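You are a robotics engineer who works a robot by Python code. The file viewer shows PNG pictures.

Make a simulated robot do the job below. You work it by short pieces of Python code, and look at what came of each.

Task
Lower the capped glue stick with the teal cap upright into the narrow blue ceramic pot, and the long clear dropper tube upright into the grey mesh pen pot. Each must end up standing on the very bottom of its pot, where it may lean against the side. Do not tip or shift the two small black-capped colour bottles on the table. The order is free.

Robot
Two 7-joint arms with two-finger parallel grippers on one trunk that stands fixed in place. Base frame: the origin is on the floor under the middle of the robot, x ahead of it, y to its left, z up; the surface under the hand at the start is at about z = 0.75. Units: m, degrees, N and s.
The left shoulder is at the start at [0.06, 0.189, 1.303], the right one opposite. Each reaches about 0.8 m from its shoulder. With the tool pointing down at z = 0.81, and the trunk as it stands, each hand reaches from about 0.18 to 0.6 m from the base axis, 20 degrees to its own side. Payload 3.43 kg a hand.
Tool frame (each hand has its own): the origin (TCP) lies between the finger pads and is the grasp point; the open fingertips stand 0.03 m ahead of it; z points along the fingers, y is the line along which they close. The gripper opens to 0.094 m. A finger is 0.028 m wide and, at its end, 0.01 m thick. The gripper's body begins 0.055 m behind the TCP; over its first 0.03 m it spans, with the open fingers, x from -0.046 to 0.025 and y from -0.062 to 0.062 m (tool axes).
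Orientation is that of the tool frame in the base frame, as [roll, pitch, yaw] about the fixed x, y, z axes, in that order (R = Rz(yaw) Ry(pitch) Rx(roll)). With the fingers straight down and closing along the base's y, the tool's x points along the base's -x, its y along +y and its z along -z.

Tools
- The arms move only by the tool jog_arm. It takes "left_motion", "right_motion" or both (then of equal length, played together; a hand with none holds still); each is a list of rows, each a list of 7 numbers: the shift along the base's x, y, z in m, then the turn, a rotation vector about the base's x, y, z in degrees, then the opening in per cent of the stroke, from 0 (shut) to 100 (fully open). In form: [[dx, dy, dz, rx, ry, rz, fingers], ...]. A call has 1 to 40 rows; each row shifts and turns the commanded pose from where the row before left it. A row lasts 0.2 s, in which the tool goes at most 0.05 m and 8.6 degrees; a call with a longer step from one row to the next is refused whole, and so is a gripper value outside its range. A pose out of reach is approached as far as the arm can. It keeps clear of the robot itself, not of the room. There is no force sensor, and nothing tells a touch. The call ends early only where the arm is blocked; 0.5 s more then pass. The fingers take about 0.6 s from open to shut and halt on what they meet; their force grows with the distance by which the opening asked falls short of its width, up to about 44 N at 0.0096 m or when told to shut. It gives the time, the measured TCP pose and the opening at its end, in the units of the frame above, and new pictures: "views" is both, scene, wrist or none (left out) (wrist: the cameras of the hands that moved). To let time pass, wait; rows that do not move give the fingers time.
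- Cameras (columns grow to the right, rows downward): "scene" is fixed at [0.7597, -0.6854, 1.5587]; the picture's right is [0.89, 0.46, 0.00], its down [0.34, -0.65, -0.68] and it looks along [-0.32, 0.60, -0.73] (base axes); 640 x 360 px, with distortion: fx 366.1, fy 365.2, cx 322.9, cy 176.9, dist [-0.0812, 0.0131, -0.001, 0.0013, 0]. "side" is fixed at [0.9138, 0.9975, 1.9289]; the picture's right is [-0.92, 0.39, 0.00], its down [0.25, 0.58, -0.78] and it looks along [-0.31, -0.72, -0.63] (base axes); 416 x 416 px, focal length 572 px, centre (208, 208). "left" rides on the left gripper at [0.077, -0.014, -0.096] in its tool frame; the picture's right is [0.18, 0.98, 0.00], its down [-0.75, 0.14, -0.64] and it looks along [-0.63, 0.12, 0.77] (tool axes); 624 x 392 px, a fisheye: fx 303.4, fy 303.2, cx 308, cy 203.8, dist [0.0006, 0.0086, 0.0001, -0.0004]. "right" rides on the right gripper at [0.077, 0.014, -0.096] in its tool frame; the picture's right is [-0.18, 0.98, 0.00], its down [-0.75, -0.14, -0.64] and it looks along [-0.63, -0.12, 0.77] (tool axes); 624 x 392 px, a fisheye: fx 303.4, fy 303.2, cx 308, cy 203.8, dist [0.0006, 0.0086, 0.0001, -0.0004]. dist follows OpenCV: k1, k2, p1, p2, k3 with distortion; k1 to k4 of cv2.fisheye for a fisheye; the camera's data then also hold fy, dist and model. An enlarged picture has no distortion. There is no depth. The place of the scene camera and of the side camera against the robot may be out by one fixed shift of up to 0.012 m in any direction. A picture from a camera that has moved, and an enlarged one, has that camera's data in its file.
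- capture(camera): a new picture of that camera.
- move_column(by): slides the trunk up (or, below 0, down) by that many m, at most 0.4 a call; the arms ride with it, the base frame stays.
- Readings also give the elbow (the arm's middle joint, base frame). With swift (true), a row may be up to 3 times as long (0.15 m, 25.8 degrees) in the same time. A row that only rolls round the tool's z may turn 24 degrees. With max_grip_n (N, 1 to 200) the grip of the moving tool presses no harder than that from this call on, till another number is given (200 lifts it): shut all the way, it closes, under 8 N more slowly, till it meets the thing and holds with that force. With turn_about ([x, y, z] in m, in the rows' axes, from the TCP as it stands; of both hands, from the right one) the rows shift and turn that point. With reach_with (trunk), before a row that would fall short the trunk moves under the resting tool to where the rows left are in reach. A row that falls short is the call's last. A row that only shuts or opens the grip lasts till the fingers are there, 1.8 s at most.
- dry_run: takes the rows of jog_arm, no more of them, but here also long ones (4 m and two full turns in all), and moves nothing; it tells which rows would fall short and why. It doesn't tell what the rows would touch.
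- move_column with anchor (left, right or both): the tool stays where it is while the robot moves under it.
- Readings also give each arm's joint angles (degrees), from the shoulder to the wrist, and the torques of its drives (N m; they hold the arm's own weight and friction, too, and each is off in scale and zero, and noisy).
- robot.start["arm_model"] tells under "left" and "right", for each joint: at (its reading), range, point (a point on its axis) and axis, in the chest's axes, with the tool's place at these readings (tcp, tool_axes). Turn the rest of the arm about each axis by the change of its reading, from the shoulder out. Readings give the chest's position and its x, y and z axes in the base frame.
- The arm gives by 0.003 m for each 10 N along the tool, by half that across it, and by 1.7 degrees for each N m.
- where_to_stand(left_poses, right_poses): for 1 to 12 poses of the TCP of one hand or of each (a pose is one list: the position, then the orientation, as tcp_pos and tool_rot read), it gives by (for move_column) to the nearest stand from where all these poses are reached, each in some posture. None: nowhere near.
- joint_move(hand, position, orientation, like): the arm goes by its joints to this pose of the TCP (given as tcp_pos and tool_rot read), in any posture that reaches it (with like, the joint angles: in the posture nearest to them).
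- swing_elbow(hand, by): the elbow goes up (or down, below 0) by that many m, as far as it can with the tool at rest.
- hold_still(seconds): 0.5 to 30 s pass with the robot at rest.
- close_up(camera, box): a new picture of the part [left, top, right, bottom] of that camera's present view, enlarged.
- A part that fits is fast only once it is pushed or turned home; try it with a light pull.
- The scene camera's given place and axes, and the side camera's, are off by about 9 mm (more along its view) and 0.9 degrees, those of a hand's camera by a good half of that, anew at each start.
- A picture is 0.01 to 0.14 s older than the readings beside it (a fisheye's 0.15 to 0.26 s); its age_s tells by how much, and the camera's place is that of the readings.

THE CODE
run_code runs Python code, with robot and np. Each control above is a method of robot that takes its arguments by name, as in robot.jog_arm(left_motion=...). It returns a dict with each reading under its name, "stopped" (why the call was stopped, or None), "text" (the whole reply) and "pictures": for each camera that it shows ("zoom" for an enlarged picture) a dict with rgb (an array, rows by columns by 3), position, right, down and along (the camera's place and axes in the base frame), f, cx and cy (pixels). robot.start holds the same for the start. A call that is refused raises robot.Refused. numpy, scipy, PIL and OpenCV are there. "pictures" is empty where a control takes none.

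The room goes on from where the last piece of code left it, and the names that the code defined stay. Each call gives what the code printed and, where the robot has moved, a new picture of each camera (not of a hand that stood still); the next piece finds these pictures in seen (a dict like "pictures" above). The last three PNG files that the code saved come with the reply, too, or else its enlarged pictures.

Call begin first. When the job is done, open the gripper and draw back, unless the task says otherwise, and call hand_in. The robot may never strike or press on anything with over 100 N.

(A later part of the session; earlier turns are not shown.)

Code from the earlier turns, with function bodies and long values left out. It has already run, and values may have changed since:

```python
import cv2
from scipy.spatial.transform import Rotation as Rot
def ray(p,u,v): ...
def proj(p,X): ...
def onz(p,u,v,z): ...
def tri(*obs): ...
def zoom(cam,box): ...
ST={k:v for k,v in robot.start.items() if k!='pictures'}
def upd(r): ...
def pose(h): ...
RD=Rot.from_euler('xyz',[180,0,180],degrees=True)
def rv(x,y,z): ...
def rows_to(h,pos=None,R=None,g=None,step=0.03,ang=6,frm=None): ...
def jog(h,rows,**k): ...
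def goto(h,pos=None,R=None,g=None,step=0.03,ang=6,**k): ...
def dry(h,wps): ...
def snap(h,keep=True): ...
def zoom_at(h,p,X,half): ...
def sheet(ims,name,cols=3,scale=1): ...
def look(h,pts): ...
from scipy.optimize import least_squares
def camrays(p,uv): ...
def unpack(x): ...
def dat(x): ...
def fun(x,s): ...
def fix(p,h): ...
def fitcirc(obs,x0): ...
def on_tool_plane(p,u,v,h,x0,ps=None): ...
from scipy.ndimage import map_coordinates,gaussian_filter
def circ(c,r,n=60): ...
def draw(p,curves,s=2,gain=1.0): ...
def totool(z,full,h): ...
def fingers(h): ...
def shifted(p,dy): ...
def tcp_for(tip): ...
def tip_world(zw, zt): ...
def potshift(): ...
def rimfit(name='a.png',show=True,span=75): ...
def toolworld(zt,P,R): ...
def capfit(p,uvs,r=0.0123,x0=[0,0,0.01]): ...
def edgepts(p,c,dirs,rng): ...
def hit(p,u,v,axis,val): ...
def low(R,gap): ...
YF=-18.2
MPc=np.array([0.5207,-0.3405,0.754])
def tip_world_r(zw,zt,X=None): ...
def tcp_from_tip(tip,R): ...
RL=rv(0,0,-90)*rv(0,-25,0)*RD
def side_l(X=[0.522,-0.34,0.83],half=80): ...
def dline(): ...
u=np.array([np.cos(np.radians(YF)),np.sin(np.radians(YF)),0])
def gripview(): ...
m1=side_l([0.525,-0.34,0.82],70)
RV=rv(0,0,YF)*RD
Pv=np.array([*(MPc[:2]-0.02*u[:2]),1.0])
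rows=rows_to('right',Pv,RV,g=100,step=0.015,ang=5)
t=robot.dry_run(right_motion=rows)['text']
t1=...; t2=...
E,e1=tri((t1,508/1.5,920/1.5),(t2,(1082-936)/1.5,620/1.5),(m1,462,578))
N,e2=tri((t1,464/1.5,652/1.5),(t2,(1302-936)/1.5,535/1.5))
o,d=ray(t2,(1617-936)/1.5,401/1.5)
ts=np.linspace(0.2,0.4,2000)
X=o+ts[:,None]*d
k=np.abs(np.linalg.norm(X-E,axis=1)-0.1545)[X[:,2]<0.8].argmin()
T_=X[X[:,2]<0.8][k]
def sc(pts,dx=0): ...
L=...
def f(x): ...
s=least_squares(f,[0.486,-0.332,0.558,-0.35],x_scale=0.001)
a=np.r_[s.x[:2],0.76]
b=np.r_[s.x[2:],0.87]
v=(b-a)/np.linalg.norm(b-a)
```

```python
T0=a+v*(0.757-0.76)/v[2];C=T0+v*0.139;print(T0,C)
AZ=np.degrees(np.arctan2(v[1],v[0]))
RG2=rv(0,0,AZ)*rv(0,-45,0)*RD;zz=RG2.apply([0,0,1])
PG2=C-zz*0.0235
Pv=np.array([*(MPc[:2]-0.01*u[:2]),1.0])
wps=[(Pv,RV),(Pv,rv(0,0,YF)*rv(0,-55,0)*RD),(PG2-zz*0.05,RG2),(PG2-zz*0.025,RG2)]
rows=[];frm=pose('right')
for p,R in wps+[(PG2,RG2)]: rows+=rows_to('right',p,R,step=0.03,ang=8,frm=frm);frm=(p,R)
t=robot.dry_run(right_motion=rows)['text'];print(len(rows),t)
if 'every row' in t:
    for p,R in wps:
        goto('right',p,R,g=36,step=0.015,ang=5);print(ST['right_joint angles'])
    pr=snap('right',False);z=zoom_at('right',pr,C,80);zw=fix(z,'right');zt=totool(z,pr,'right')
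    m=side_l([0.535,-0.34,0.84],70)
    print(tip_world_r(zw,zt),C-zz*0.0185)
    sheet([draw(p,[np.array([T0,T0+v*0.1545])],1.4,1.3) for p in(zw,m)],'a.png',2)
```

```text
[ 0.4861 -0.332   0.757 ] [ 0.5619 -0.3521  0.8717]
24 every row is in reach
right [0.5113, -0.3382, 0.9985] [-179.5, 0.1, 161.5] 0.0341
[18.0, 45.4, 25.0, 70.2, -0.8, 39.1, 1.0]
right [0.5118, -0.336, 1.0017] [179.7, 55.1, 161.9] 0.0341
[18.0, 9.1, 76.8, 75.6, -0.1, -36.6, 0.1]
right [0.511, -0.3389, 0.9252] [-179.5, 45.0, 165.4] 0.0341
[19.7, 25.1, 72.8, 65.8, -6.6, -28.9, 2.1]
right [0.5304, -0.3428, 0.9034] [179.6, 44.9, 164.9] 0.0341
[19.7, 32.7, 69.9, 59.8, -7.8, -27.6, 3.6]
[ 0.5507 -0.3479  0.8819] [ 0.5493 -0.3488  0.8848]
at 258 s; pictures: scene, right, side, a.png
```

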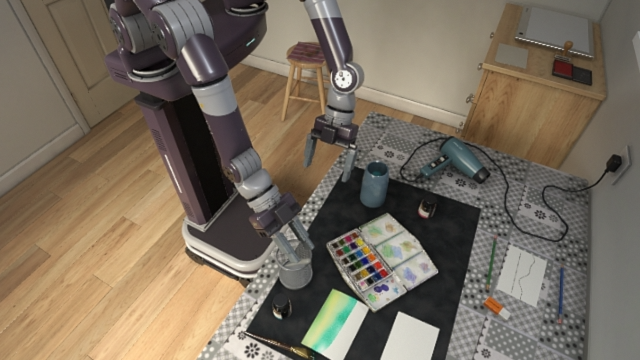

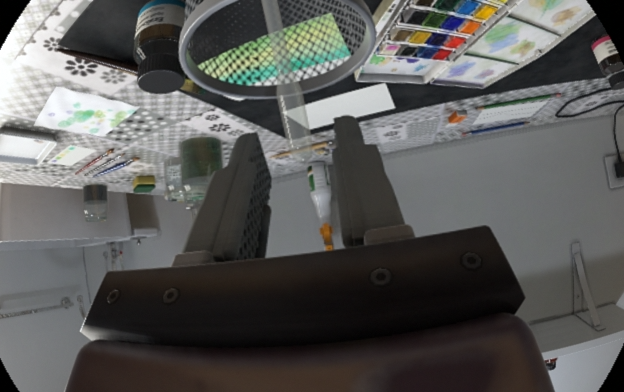

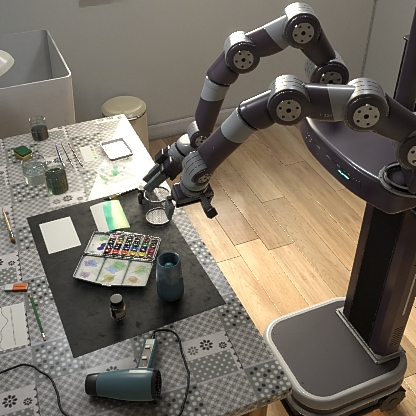

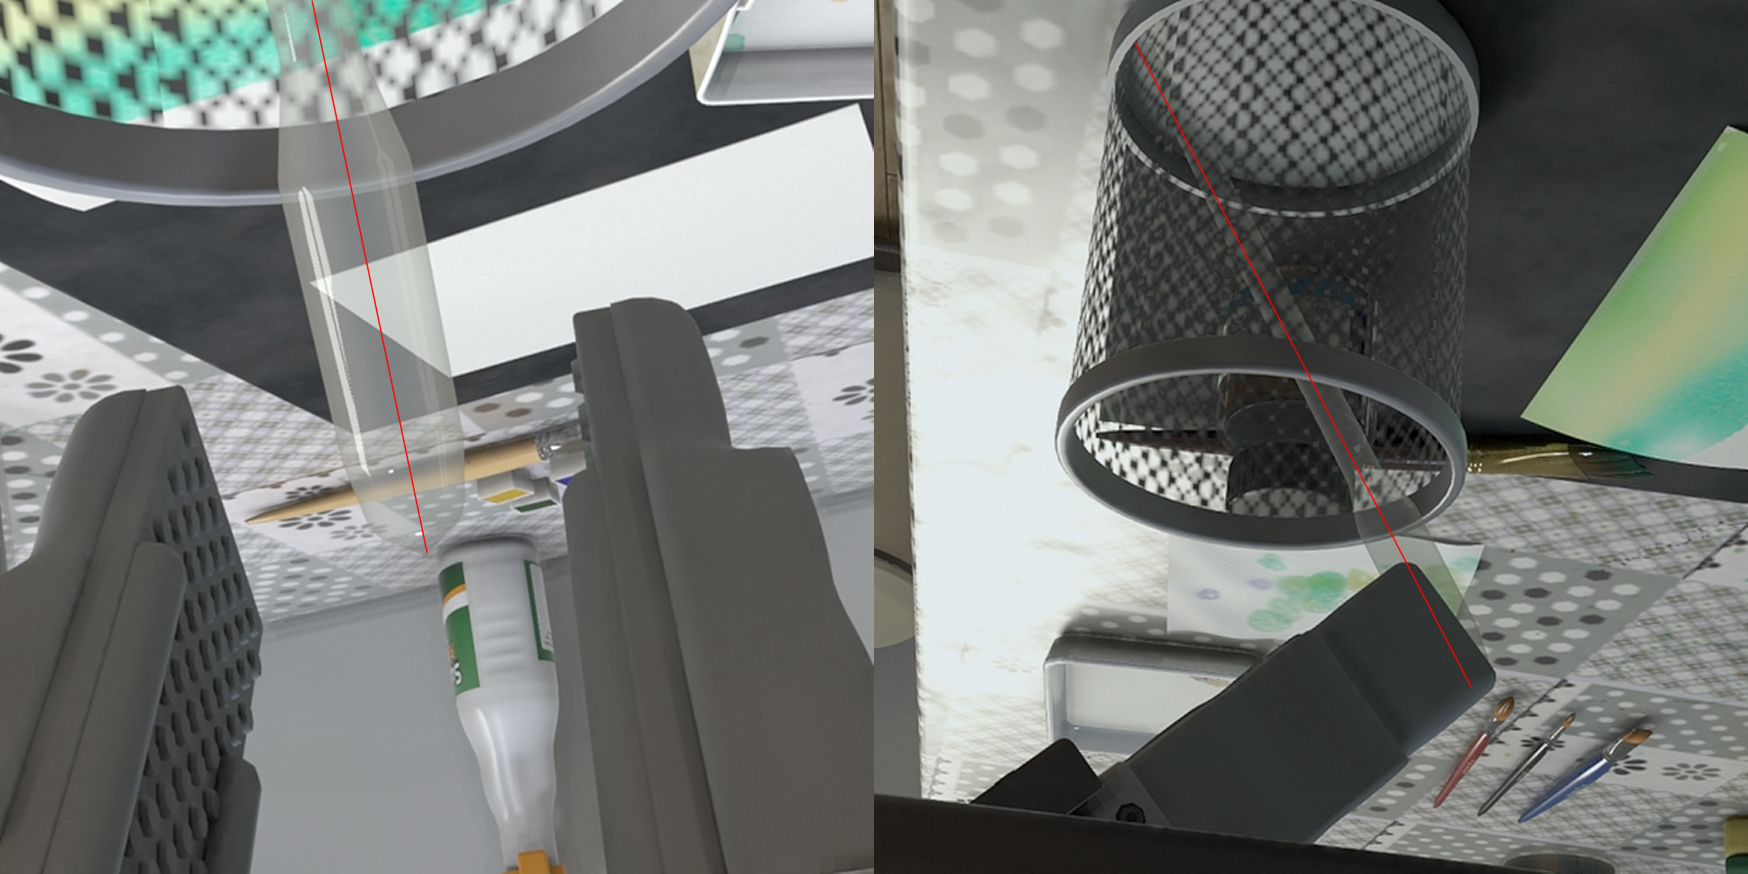

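```python
d=C+zz*0.0065-tip_world_r(zw,zt)+RG2.apply([0,-0.0005,0]);print(d)
jog('right',[[*(d/5),0,0,0,36]]*5)
jog('right',[[0,0,0,0,0,0,21]])
jog('right',[[0,0,0,0,0,0,0]],max_grip_n=7)
pr=snap('right',False);P,R=pose('right');print(P,ST['right_tool_rot'],ST['right_finger_gap'])
TIP=R.inv().apply(T0-P);END=R.inv().apply(T0+v*0.1545-P);print(TIP,END)
za=zoom('right',[190,0,400,210])
jog('right',[[*(v*0.003+[0,0,0.001]),0,0,0,0]]*4)
pr=snap('right',False);zb=zoom('right',[190,0,400,210]);print(ST['right_finger_gap'])
m=side_l([0.535,-0.34,0.83],70)
sheet([za,zb,draw(m,[dline()],1,1.3)],'a.png',3)
```

```text
[ 0.0155 -0.0059 -0.0148]
[ 0.5454 -0.349   0.8888] [179.5, 44.7, 164.8] 0.0121
[0.1366 0.0004 0.0503] [-0.0151  0.0012  0.021 ]
0.0121
at 264 s; pictures: scene, right, side, a.png
```

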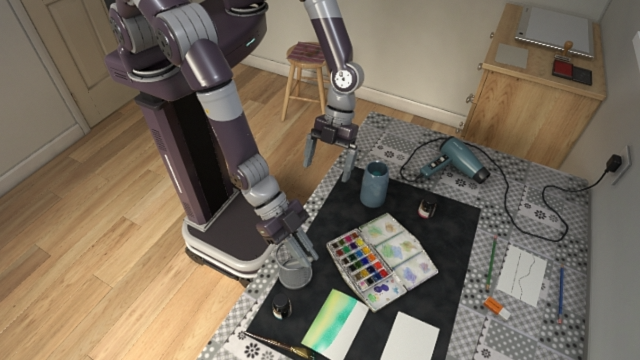

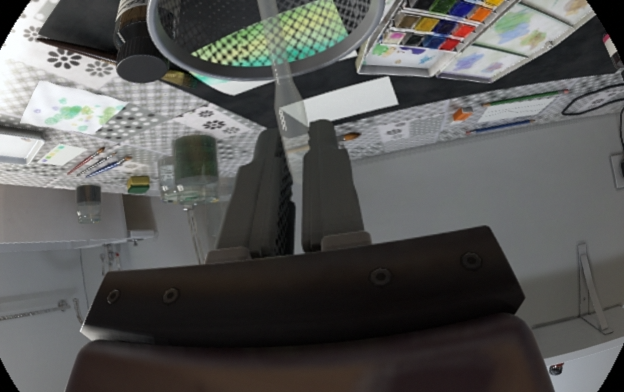

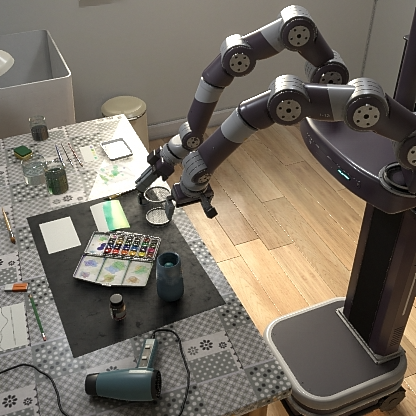

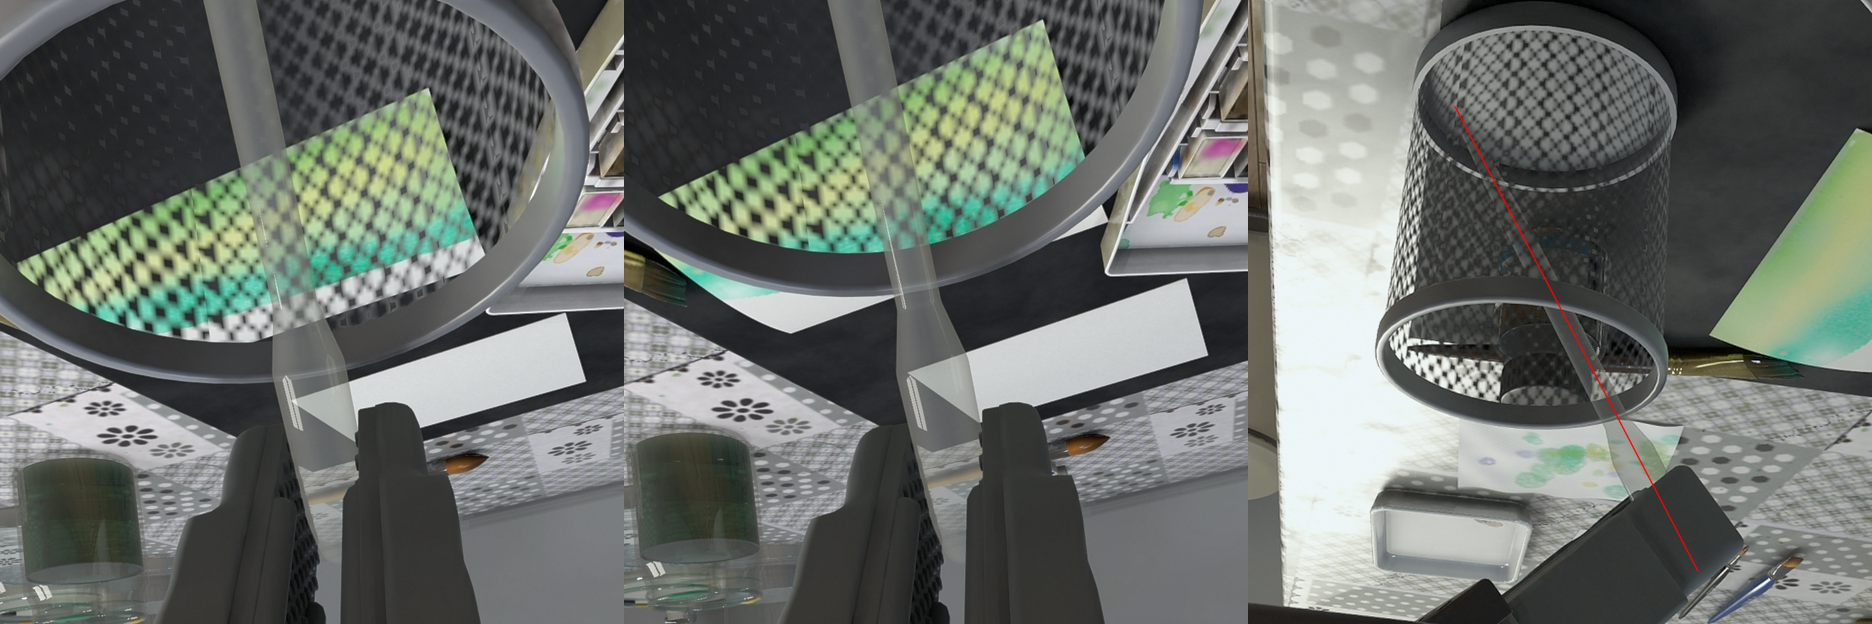

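```python
w=np.array([v[0],v[1],0]);w/=np.linalg.norm(w);side=np.array([-w[1],w[0],0])
P,R=pose('right')
def lean_R(th):
    cur=R.apply(END-TIP);cur/=np.linalg.norm(cur);tg=w*np.sin(np.radians(th))+[0,0,np.cos(np.radians(th))]
    axs=np.cross(cur,tg);return Rot.from_rotvec(axs/np.linalg.norm(axs)*np.arccos(cur@tg))*R
R6=lean_R(6);R20=lean_R(20)
wps=[(tcp_from_tip(T0+w*0.026+[0,0,0.015],R20),R20),(tcp_from_tip(T0+w*0.050+[0,0,0.012],R6),R6),(tcp_from_tip(T0+w*0.054+[0,0,0.004],R6),R6)]
r=dry('right',wps)
if 'every row' in r['text']:
    for p,Rr_ in wps: goto('right',p,Rr_,step=0.005,ang=2)
pr=snap('right',False);dl=dline();print(dl,(dl[0]-T0)@w,(dl[0]-T0)@side)
zb=fix({**zoom('right',[130,0,430,210]),'pose':pose('right')},'right')
m=side_l([0.535,-0.34,0.83],70);sc_=zoom('scene',[265,225,325,295])
sheet([draw(zb,[dl],1,1.3),draw(m,[dl],1,1.3),sc_],'a.png',3)
```

```text
every row is in reach
right [0.5343, -0.3489, 0.9158] [179.7, 59.2, 165.0] 0.0121
right [0.5272, -0.3448, 0.9155] [179.2, 73.2, 164.4] 0.0121
right [0.5292, -0.3446, 0.906] [179.2, 73.2, 164.4] 0.0121
[[ 0.5378 -0.3459  0.7609]
 [ 0.5532 -0.3498  0.9146]] 0.053583645462244894 -0.00010078583368967019
at 269 s; pictures: scene, right, side, a.png
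```

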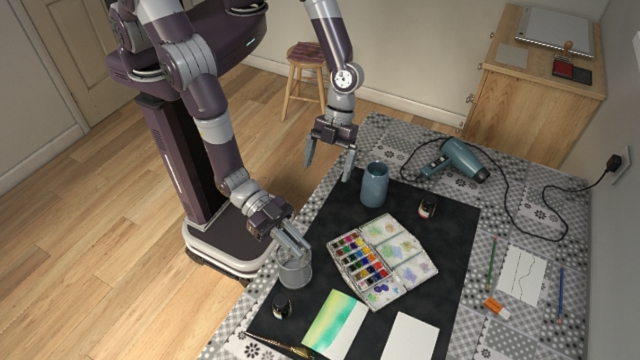

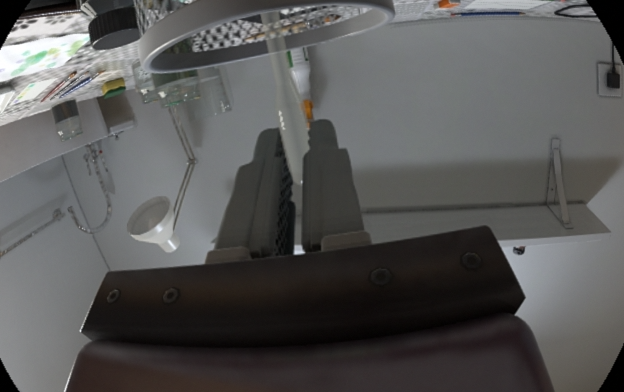

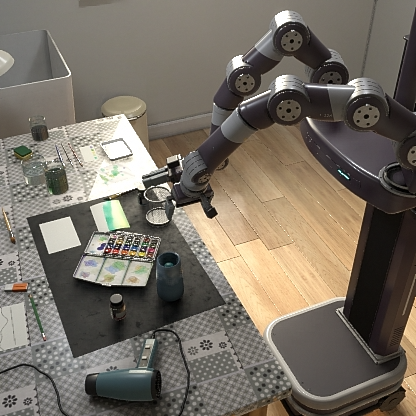

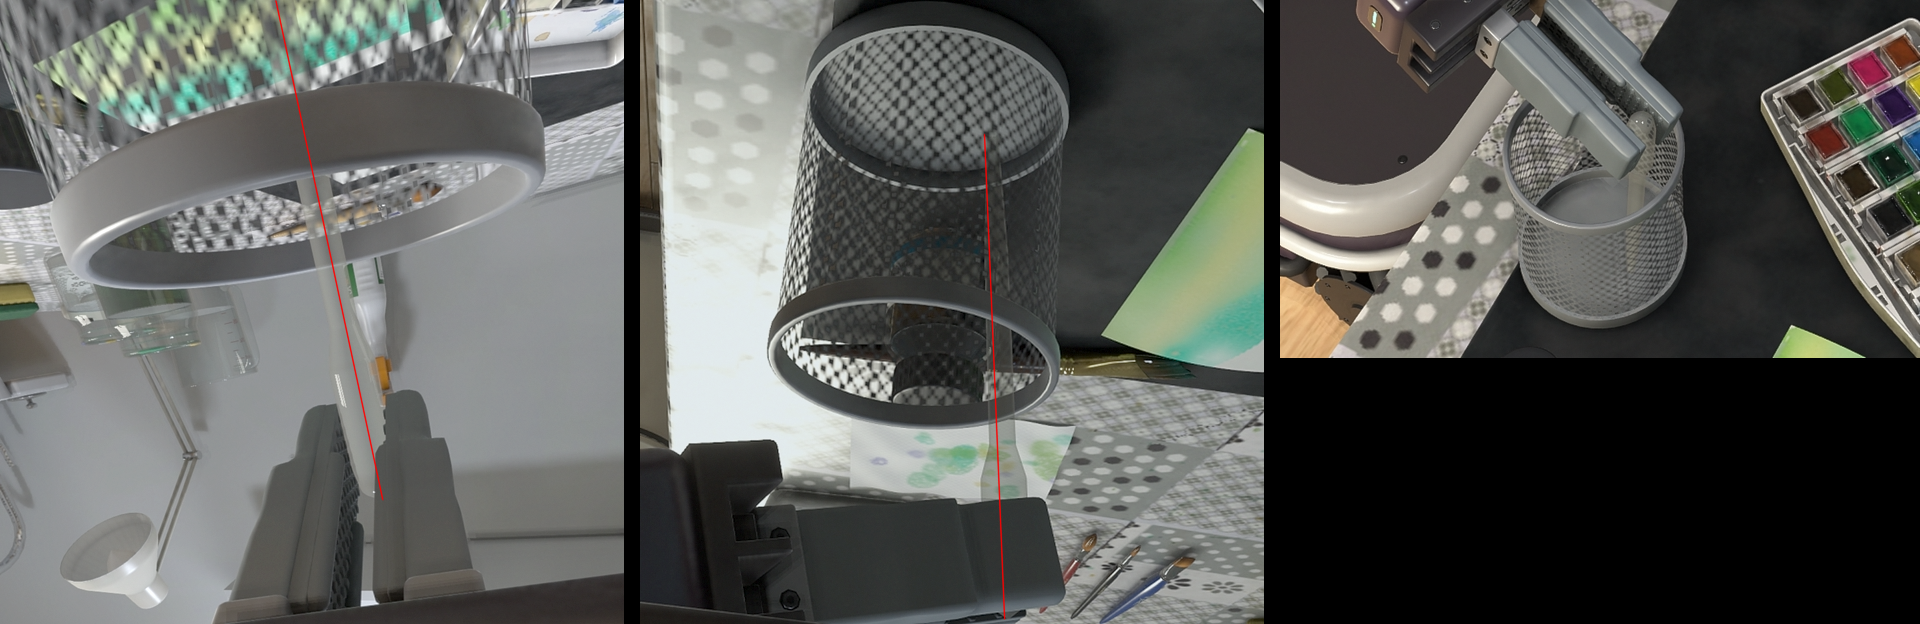

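```python
pl=snap('left',False)
uu,vv=proj(fix(pl,'left'),[0.521,-0.34,0.849])[0];BOX=[int(uu-45),int(vv-45),int(uu+45),int(vv+45)]
def rimimg():
    upd(robot.hold_still(seconds=0.5));return zoom('left',BOX)['rgb']
r0=rimimg()
def shift(r1):
    a=cv2.cvtColor(r0,cv2.COLOR_RGB2GRAY).astype(np.float32);b=cv2.cvtColor(r1,cv2.COLOR_RGB2GRAY).astype(np.float32)
    mk=np.zeros(a.shape,np.uint8);mk[220:380,60:135]=255
    Wm=np.eye(2,3,dtype=np.float32)
    cc,Wm=cv2.findTransformECC(a[200:400,40:200],b[200:400,40:200],Wm,cv2.MOTION_TRANSLATION,(3,100,1e-5),None,3)
    return Wm[:,2]
for k in range(7):
    jog('right',[[*(w*0.0006),0,0,0,0]]*2)
    r1=rimimg();sh=shift(r1);dl=dline();print(k,sh,((dl[0]-T0)@w).round(4),((dl[0]-T0)@side).round(4),dl[0][2].round(4))
    if np.hypot(*sh)>0.8:break
sheet([r0,r1],'a.png',2,1.4)
```

```text
0 [-0.2568  0.0378] 0.0557 0.0006 0.7594
1 [-0.008  0.04 ] 0.0563 0.0008 0.7593
2 [0.4588 0.082 ] 0.0567 0.0009 0.7604
3 [6.0545 1.1288] 0.0582 0.0007 0.7603
at 275 s; pictures: scene, right, side, a.png
```

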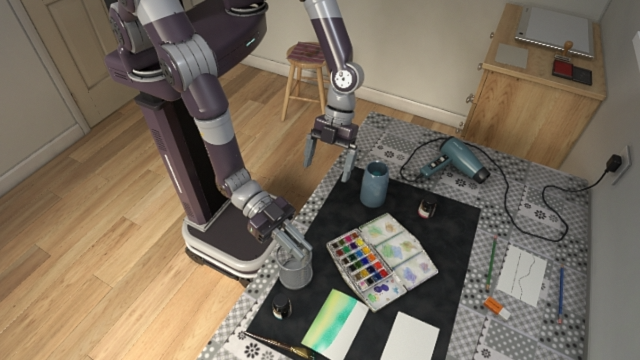

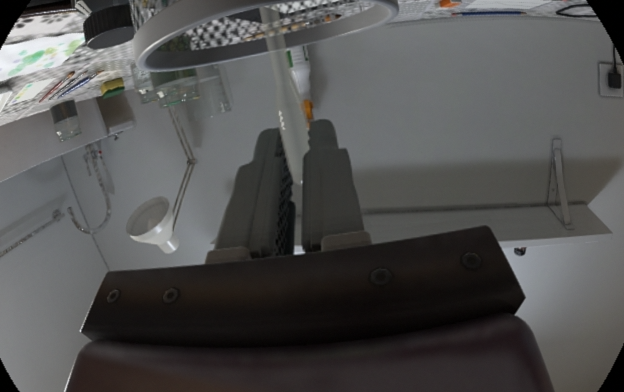

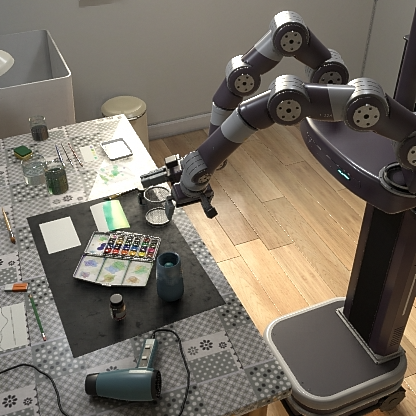

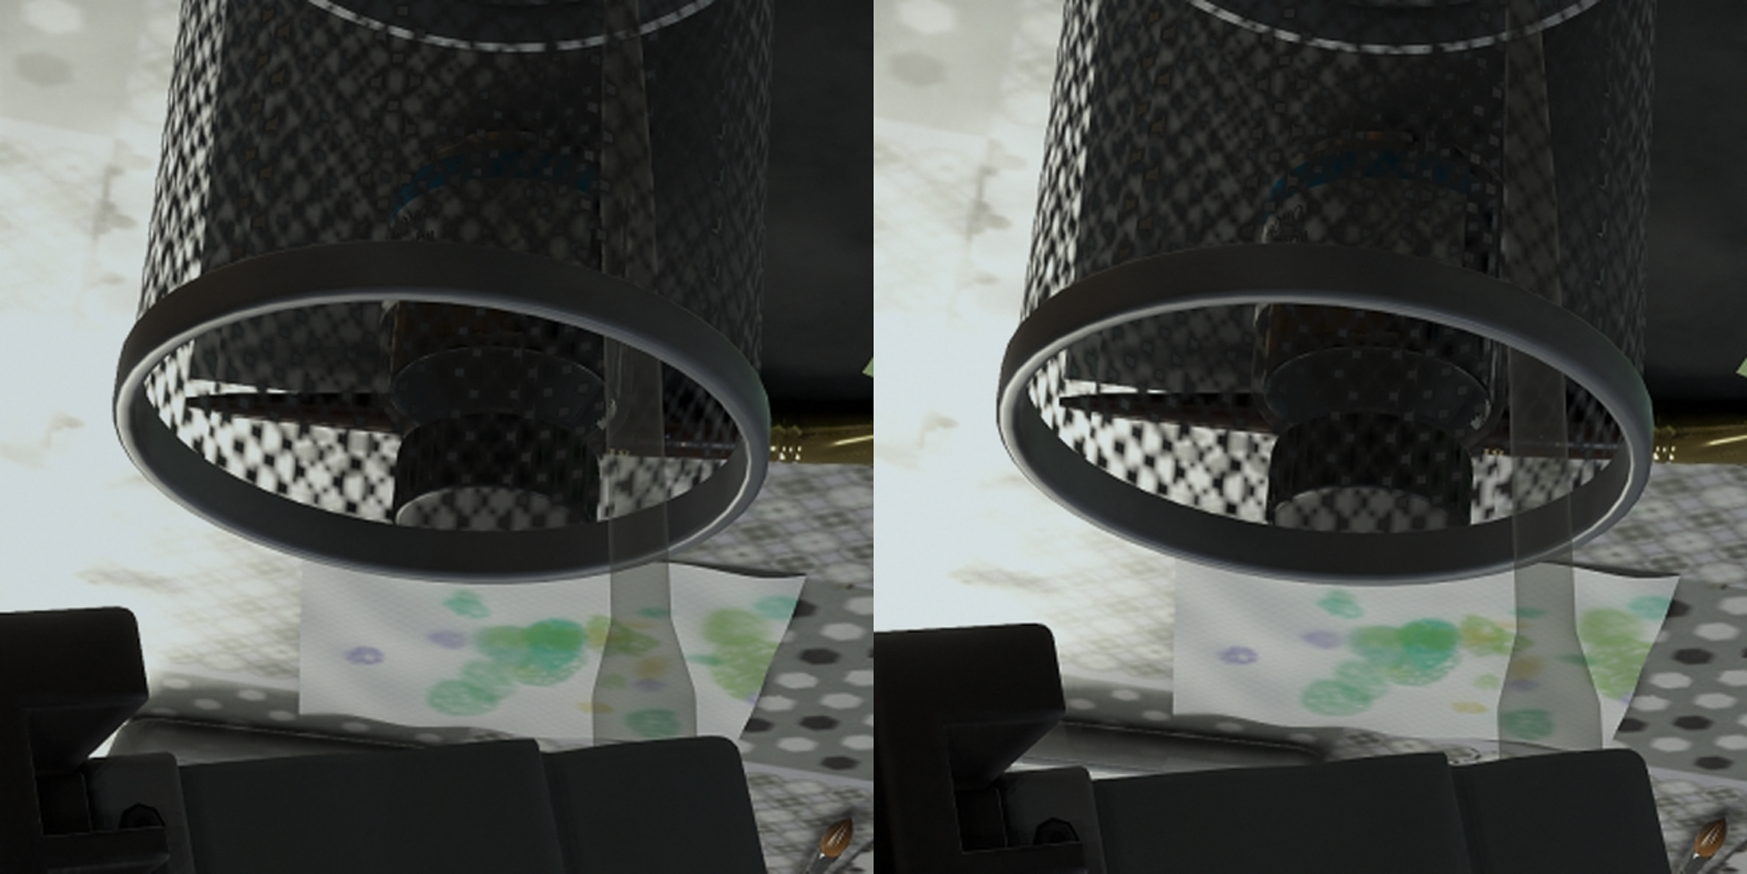

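```python
jog('right',[[*(-w*0.0006),0,0,0,0]]*2)
r1=rimimg();print(shift(r1),dline()[0])
jog('right',[[0,0,0,0,0,0,0]],max_grip_n=2.5)
def gv():
    snap('right',False);return zoom('right',[255,60,335,180])['rgb']
v0=gv();vs=[v0];print(ST['right_joint torques'])
dn=np.array([0,0,-1.0])-w*0.148
for k in range(3):
    jog('right',[[*(dn*0.0006),0,0,0,0]]*2)
    r1=rimimg();vs.append(gv());dl=dline();print(k,shift(r1),((dl[0]-T0)@w).round(4),((dl[0]-T0)@side).round(4),dl[0][2].round(4),ST['right_joint torques'])
sheet([(255*(v_/255.)**0.7).astype(np.uint8) for v_ in vs],'b.png',4,0.75)
```

```text
[5.7317 1.1648] [ 0.542  -0.3469  0.7598]
[0.27, -12.63, -7.08, -2.03, -0.07, -1.48, 0.14]
0 [5.8886 1.2089] 0.0567 0.0016 0.7602 [0.39, -12.7, -7.35, -1.85, -0.01, -1.41, 0.11]
1 [5.5768 1.1666] 0.0566 0.0002 0.7579 [-0.34, -12.74, -7.4, -2.12, -0.03, -1.39, 0.11]
2 [5.8691 1.0874] 0.0565 0.0005 0.7571 [0.08, -12.48, -7.11, -2.16, -0.03, -1.46, 0.12]
at 283 s; pictures: scene, right, side, b.png
```

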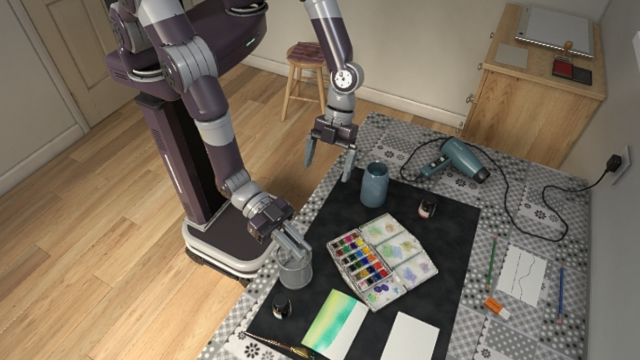

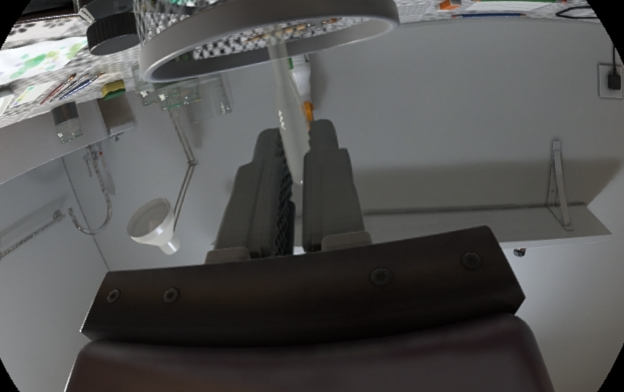

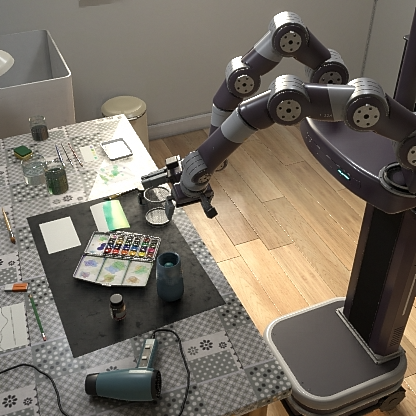

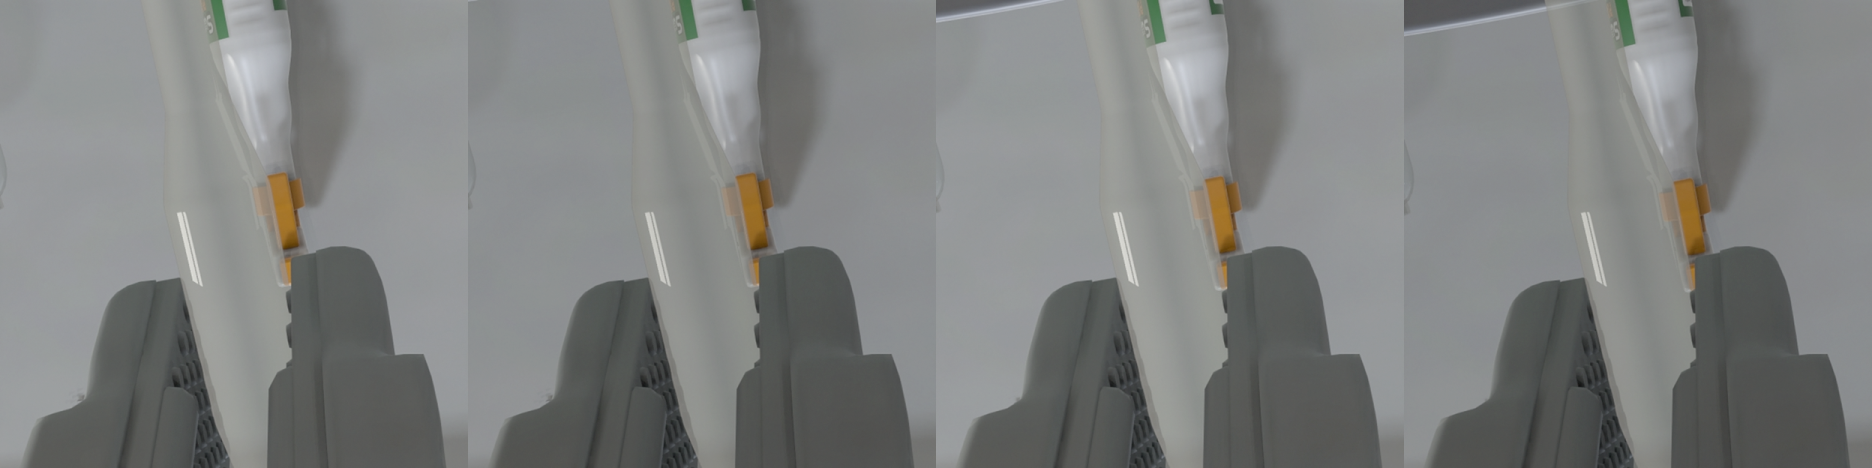

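```python
jog('right',[[*(w*0.0007),0,0,0,0]])
vs=[gv()];print(shift(rimimg()),ST['right_joint torques'])
for k in range(6):
    jog('right',[[*(dn*0.0006),0,0,0,0]])
    r1=rimimg();vs.append(gv());dl=dline();tq=ST['right_joint torques'];print(k,shift(r1),((dl[0]-T0)@w).round(4),((dl[0]-T0)@side).round(4),dl[0][2].round(4),tq)
    if tq[5]>-1.28 or tq[1]>-12.0:break
sheet([(255*(v_/255.)**0.7).astype(np.uint8) for v_ in (vs[0],vs[-2],vs[-1])],'b.png',3,0.9)
```

```text
[5.7924 1.2341] [0.12, -12.6, -7.06, -2.07, -0.04, -1.42, 0.2]
0 [5.6899 0.9297] 0.0585 0.0 0.7565 [0.16, -12.29, -7.17, -2.14, -0.04, -1.41, 0.16]
1 [5.9575 1.0787] 0.0588 -0.0004 0.7564 [0.62, -11.99, -6.59, -1.62, -0.06, -1.15, 0.06]
at 287 s; pictures: scene, side, b.png
```

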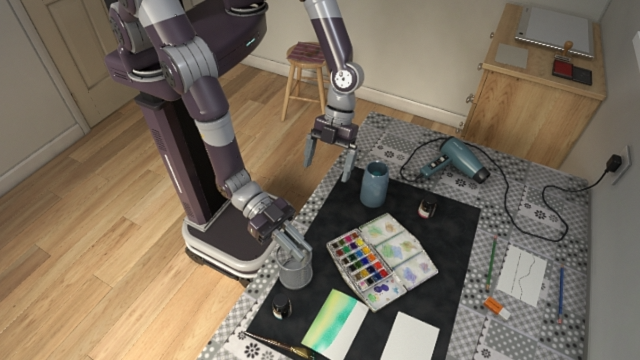

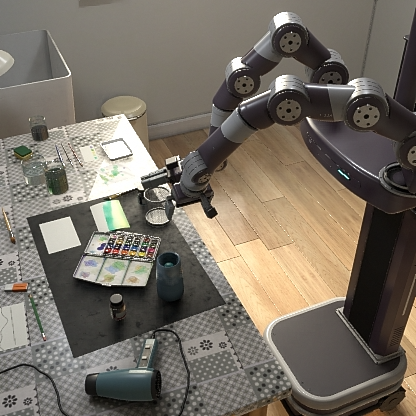

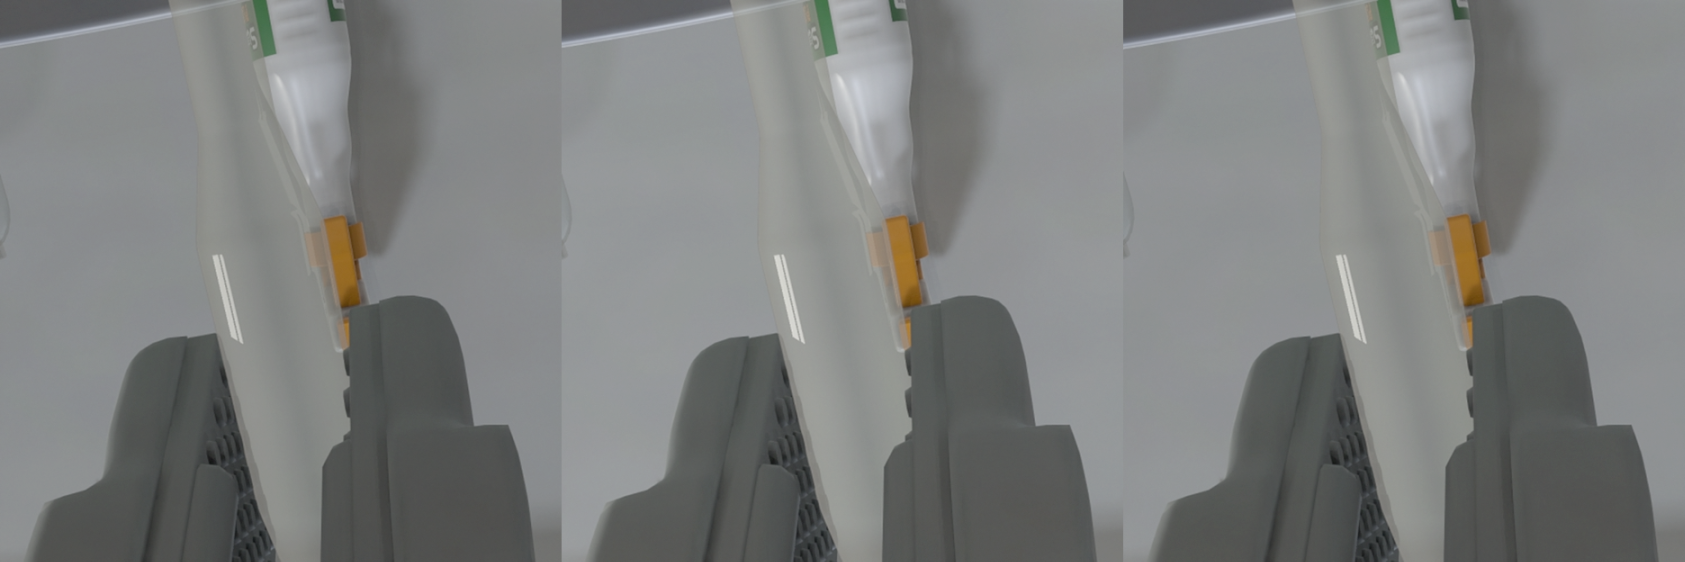

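```python
jog('right',[[*(-dn*0.0005),0,0,0,0]])
snap('right',False);print(ST['right_joint torques'])
jog('right',[[0,0,0,0,0,0,0]],max_grip_n=1)
snap('right',False);print(ST['right_finger_gap'],ST['right_joint torques'])
jog('right',[[0,0,0,0,0,0,17]])
m1_=side_l([0.535,-0.34,0.83],70);print(ST['right_finger_gap'])
upd(robot.hold_still(seconds=5))
m2_=side_l([0.535,-0.34,0.83],70);snap('right',False);zr=zoom('right',[190,0,400,210])
sheet([draw(m1_,[dline()],1,1.3),draw(m2_,[dline()],1,1.3),zr],'a.png',3)
```

```text
[0.28, -12.27, -6.6, -1.75, -0.05, -1.15, 0.15]
0.0126 [0.15, -11.99, -6.48, -1.79, -0.05, -1.04, 0.18]
0.0149
at 296 s; pictures: scene, side, a.png
```

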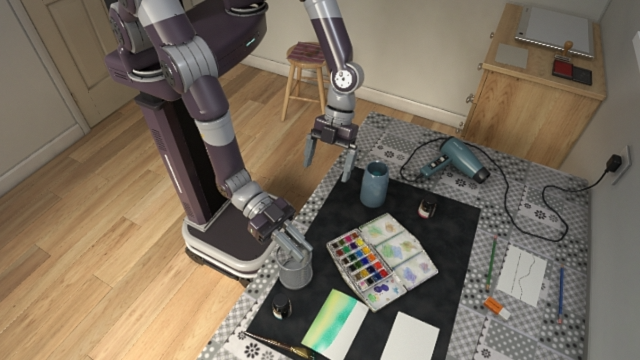

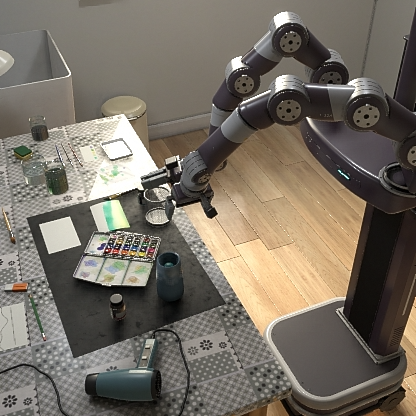

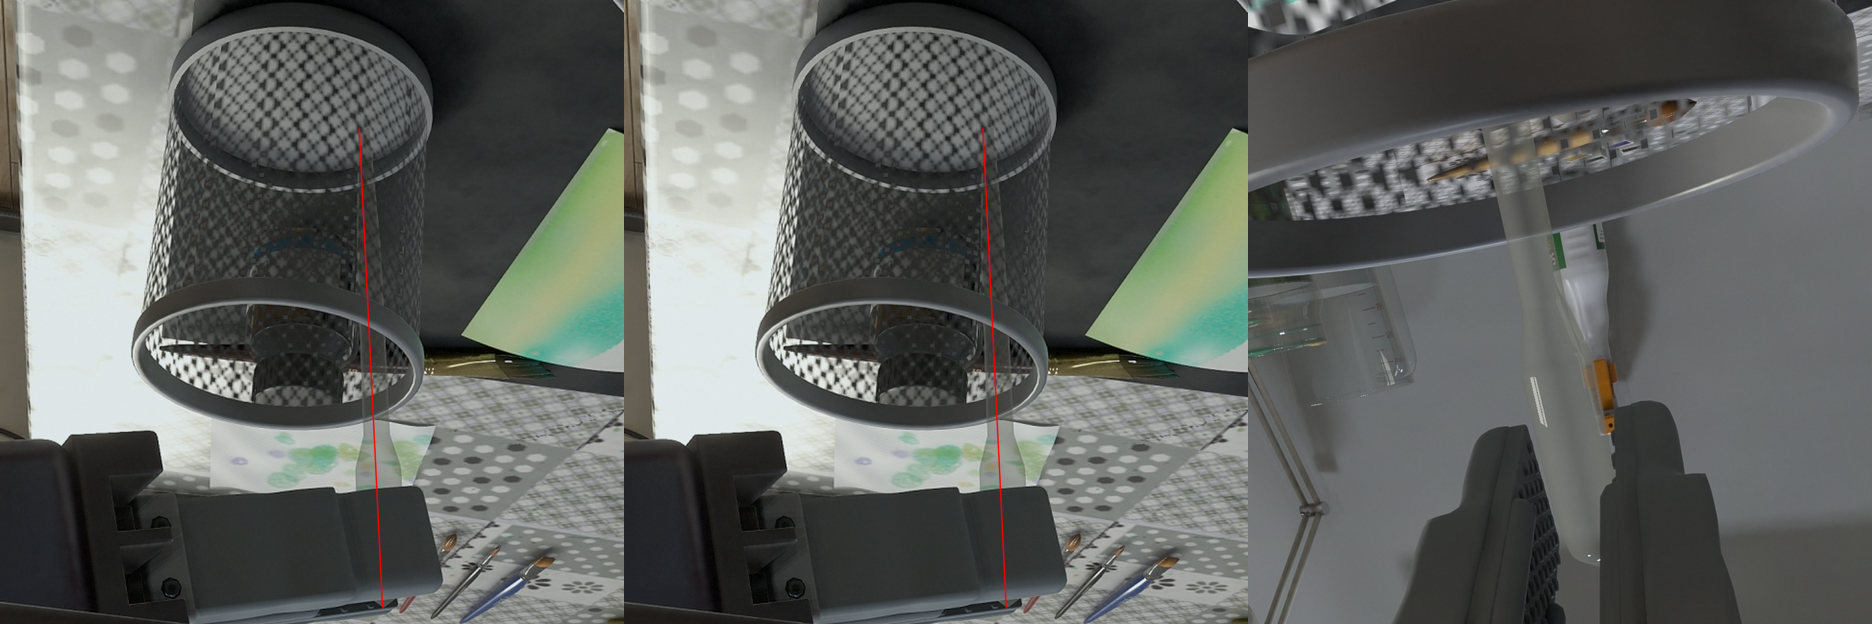

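```python
ims=[]
for g in(21,25,31,40):
    jog('right',[[0,0,0,0,0,0,g]],max_grip_n=7);upd(robot.hold_still(seconds=2.5))
    ims.append(zoom('right',[210,10,380,210])['rgb']);print(ST['right_finger_gap'])
sheet([(255*(v_/255.)**0.8).astype(np.uint8) for v_ in ims],'a.png',4,0.75)
m2_=side_l([0.535,-0.34,0.83],70);sc_=zoom('scene',[265,225,325,295])
sheet([draw(m2_,[dline()],1,1.3),sc_],'b.png',2)
```

```text
0.0199
0.0229
0.0293
0.0375
at 309 s; pictures: scene, right, side, a.png, b.png
```

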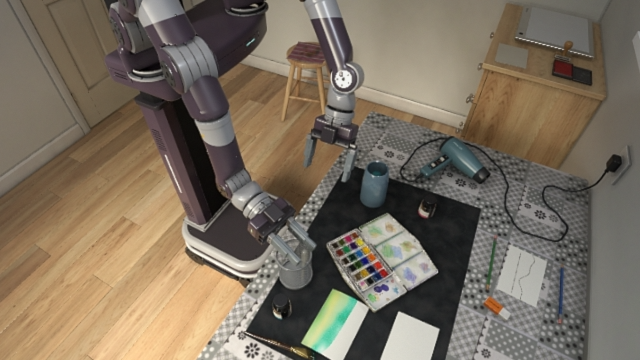

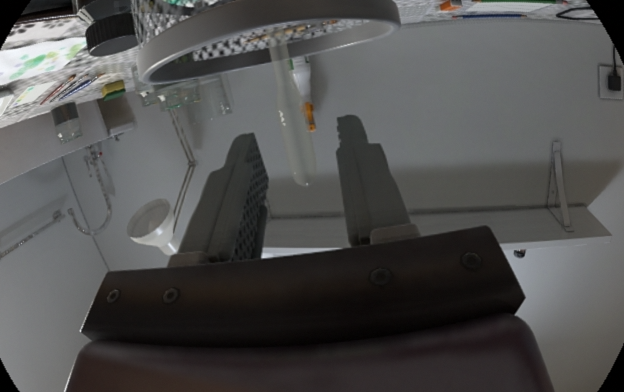

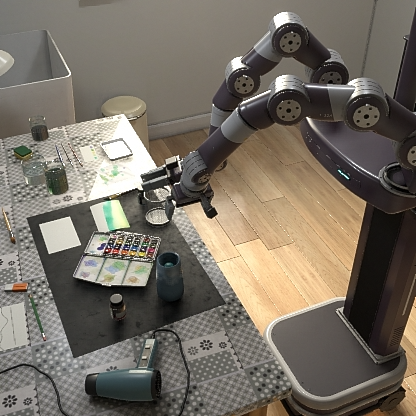

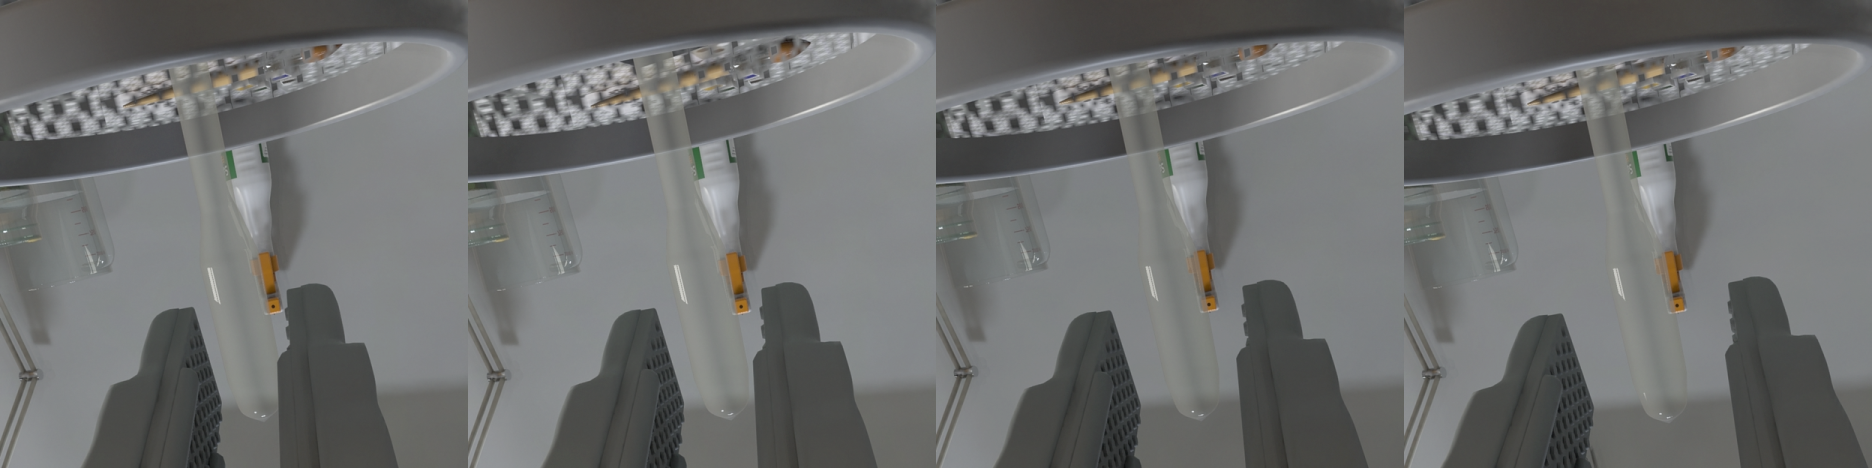

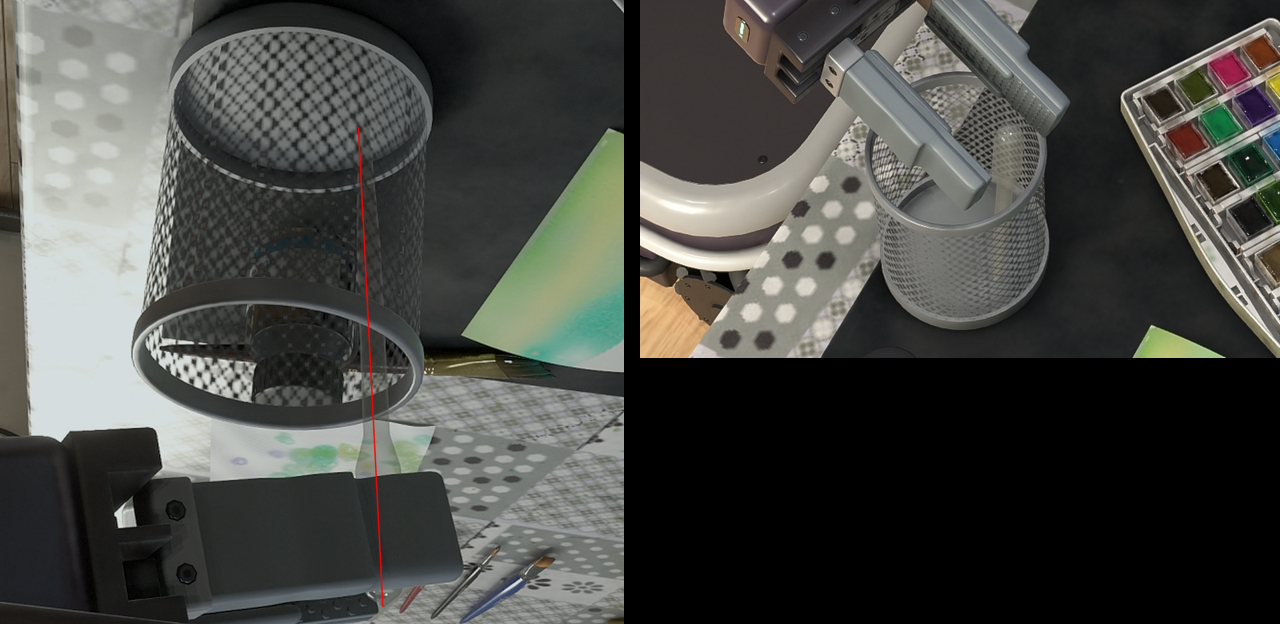

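```python
P,R=pose('right')
goto('right',P-R.apply([0,0,0.04])+[0,0,0.015],step=0.008)
goto('right',P-0.13*w+[0,0,0.10],g=100,step=0.02,max_grip_n=200)
snap('left',False);B2=[250,105,400,255]
a_=zoom('left',B2)['rgb'];sa=zoom('scene',[265,225,325,295])['rgb']
upd(robot.hold_still(seconds=30));upd(robot.hold_still(seconds=30))
b_=zoom('left',B2)['rgb'];sb=zoom('scene',[265,225,325,295])['rgb']
df=np.clip(np.abs(gaussian_filter(a_.astype(float)-b_,(1.2,1.2,0)))*8,0,255).astype(np.uint8)
sheet([a_,b_,df],'a.png',3);sheet([sa,sb],'b.png',2,1.4)
```

```text
right [0.4964, -0.3349, 0.9287] [179.3, 73.0, 164.7] 0.0375
right [0.4098, -0.3114, 1.0007] [177.8, 73.0, 163.3] 0.094
at 373 s; pictures: scene, right, side, a.png, b.png
```

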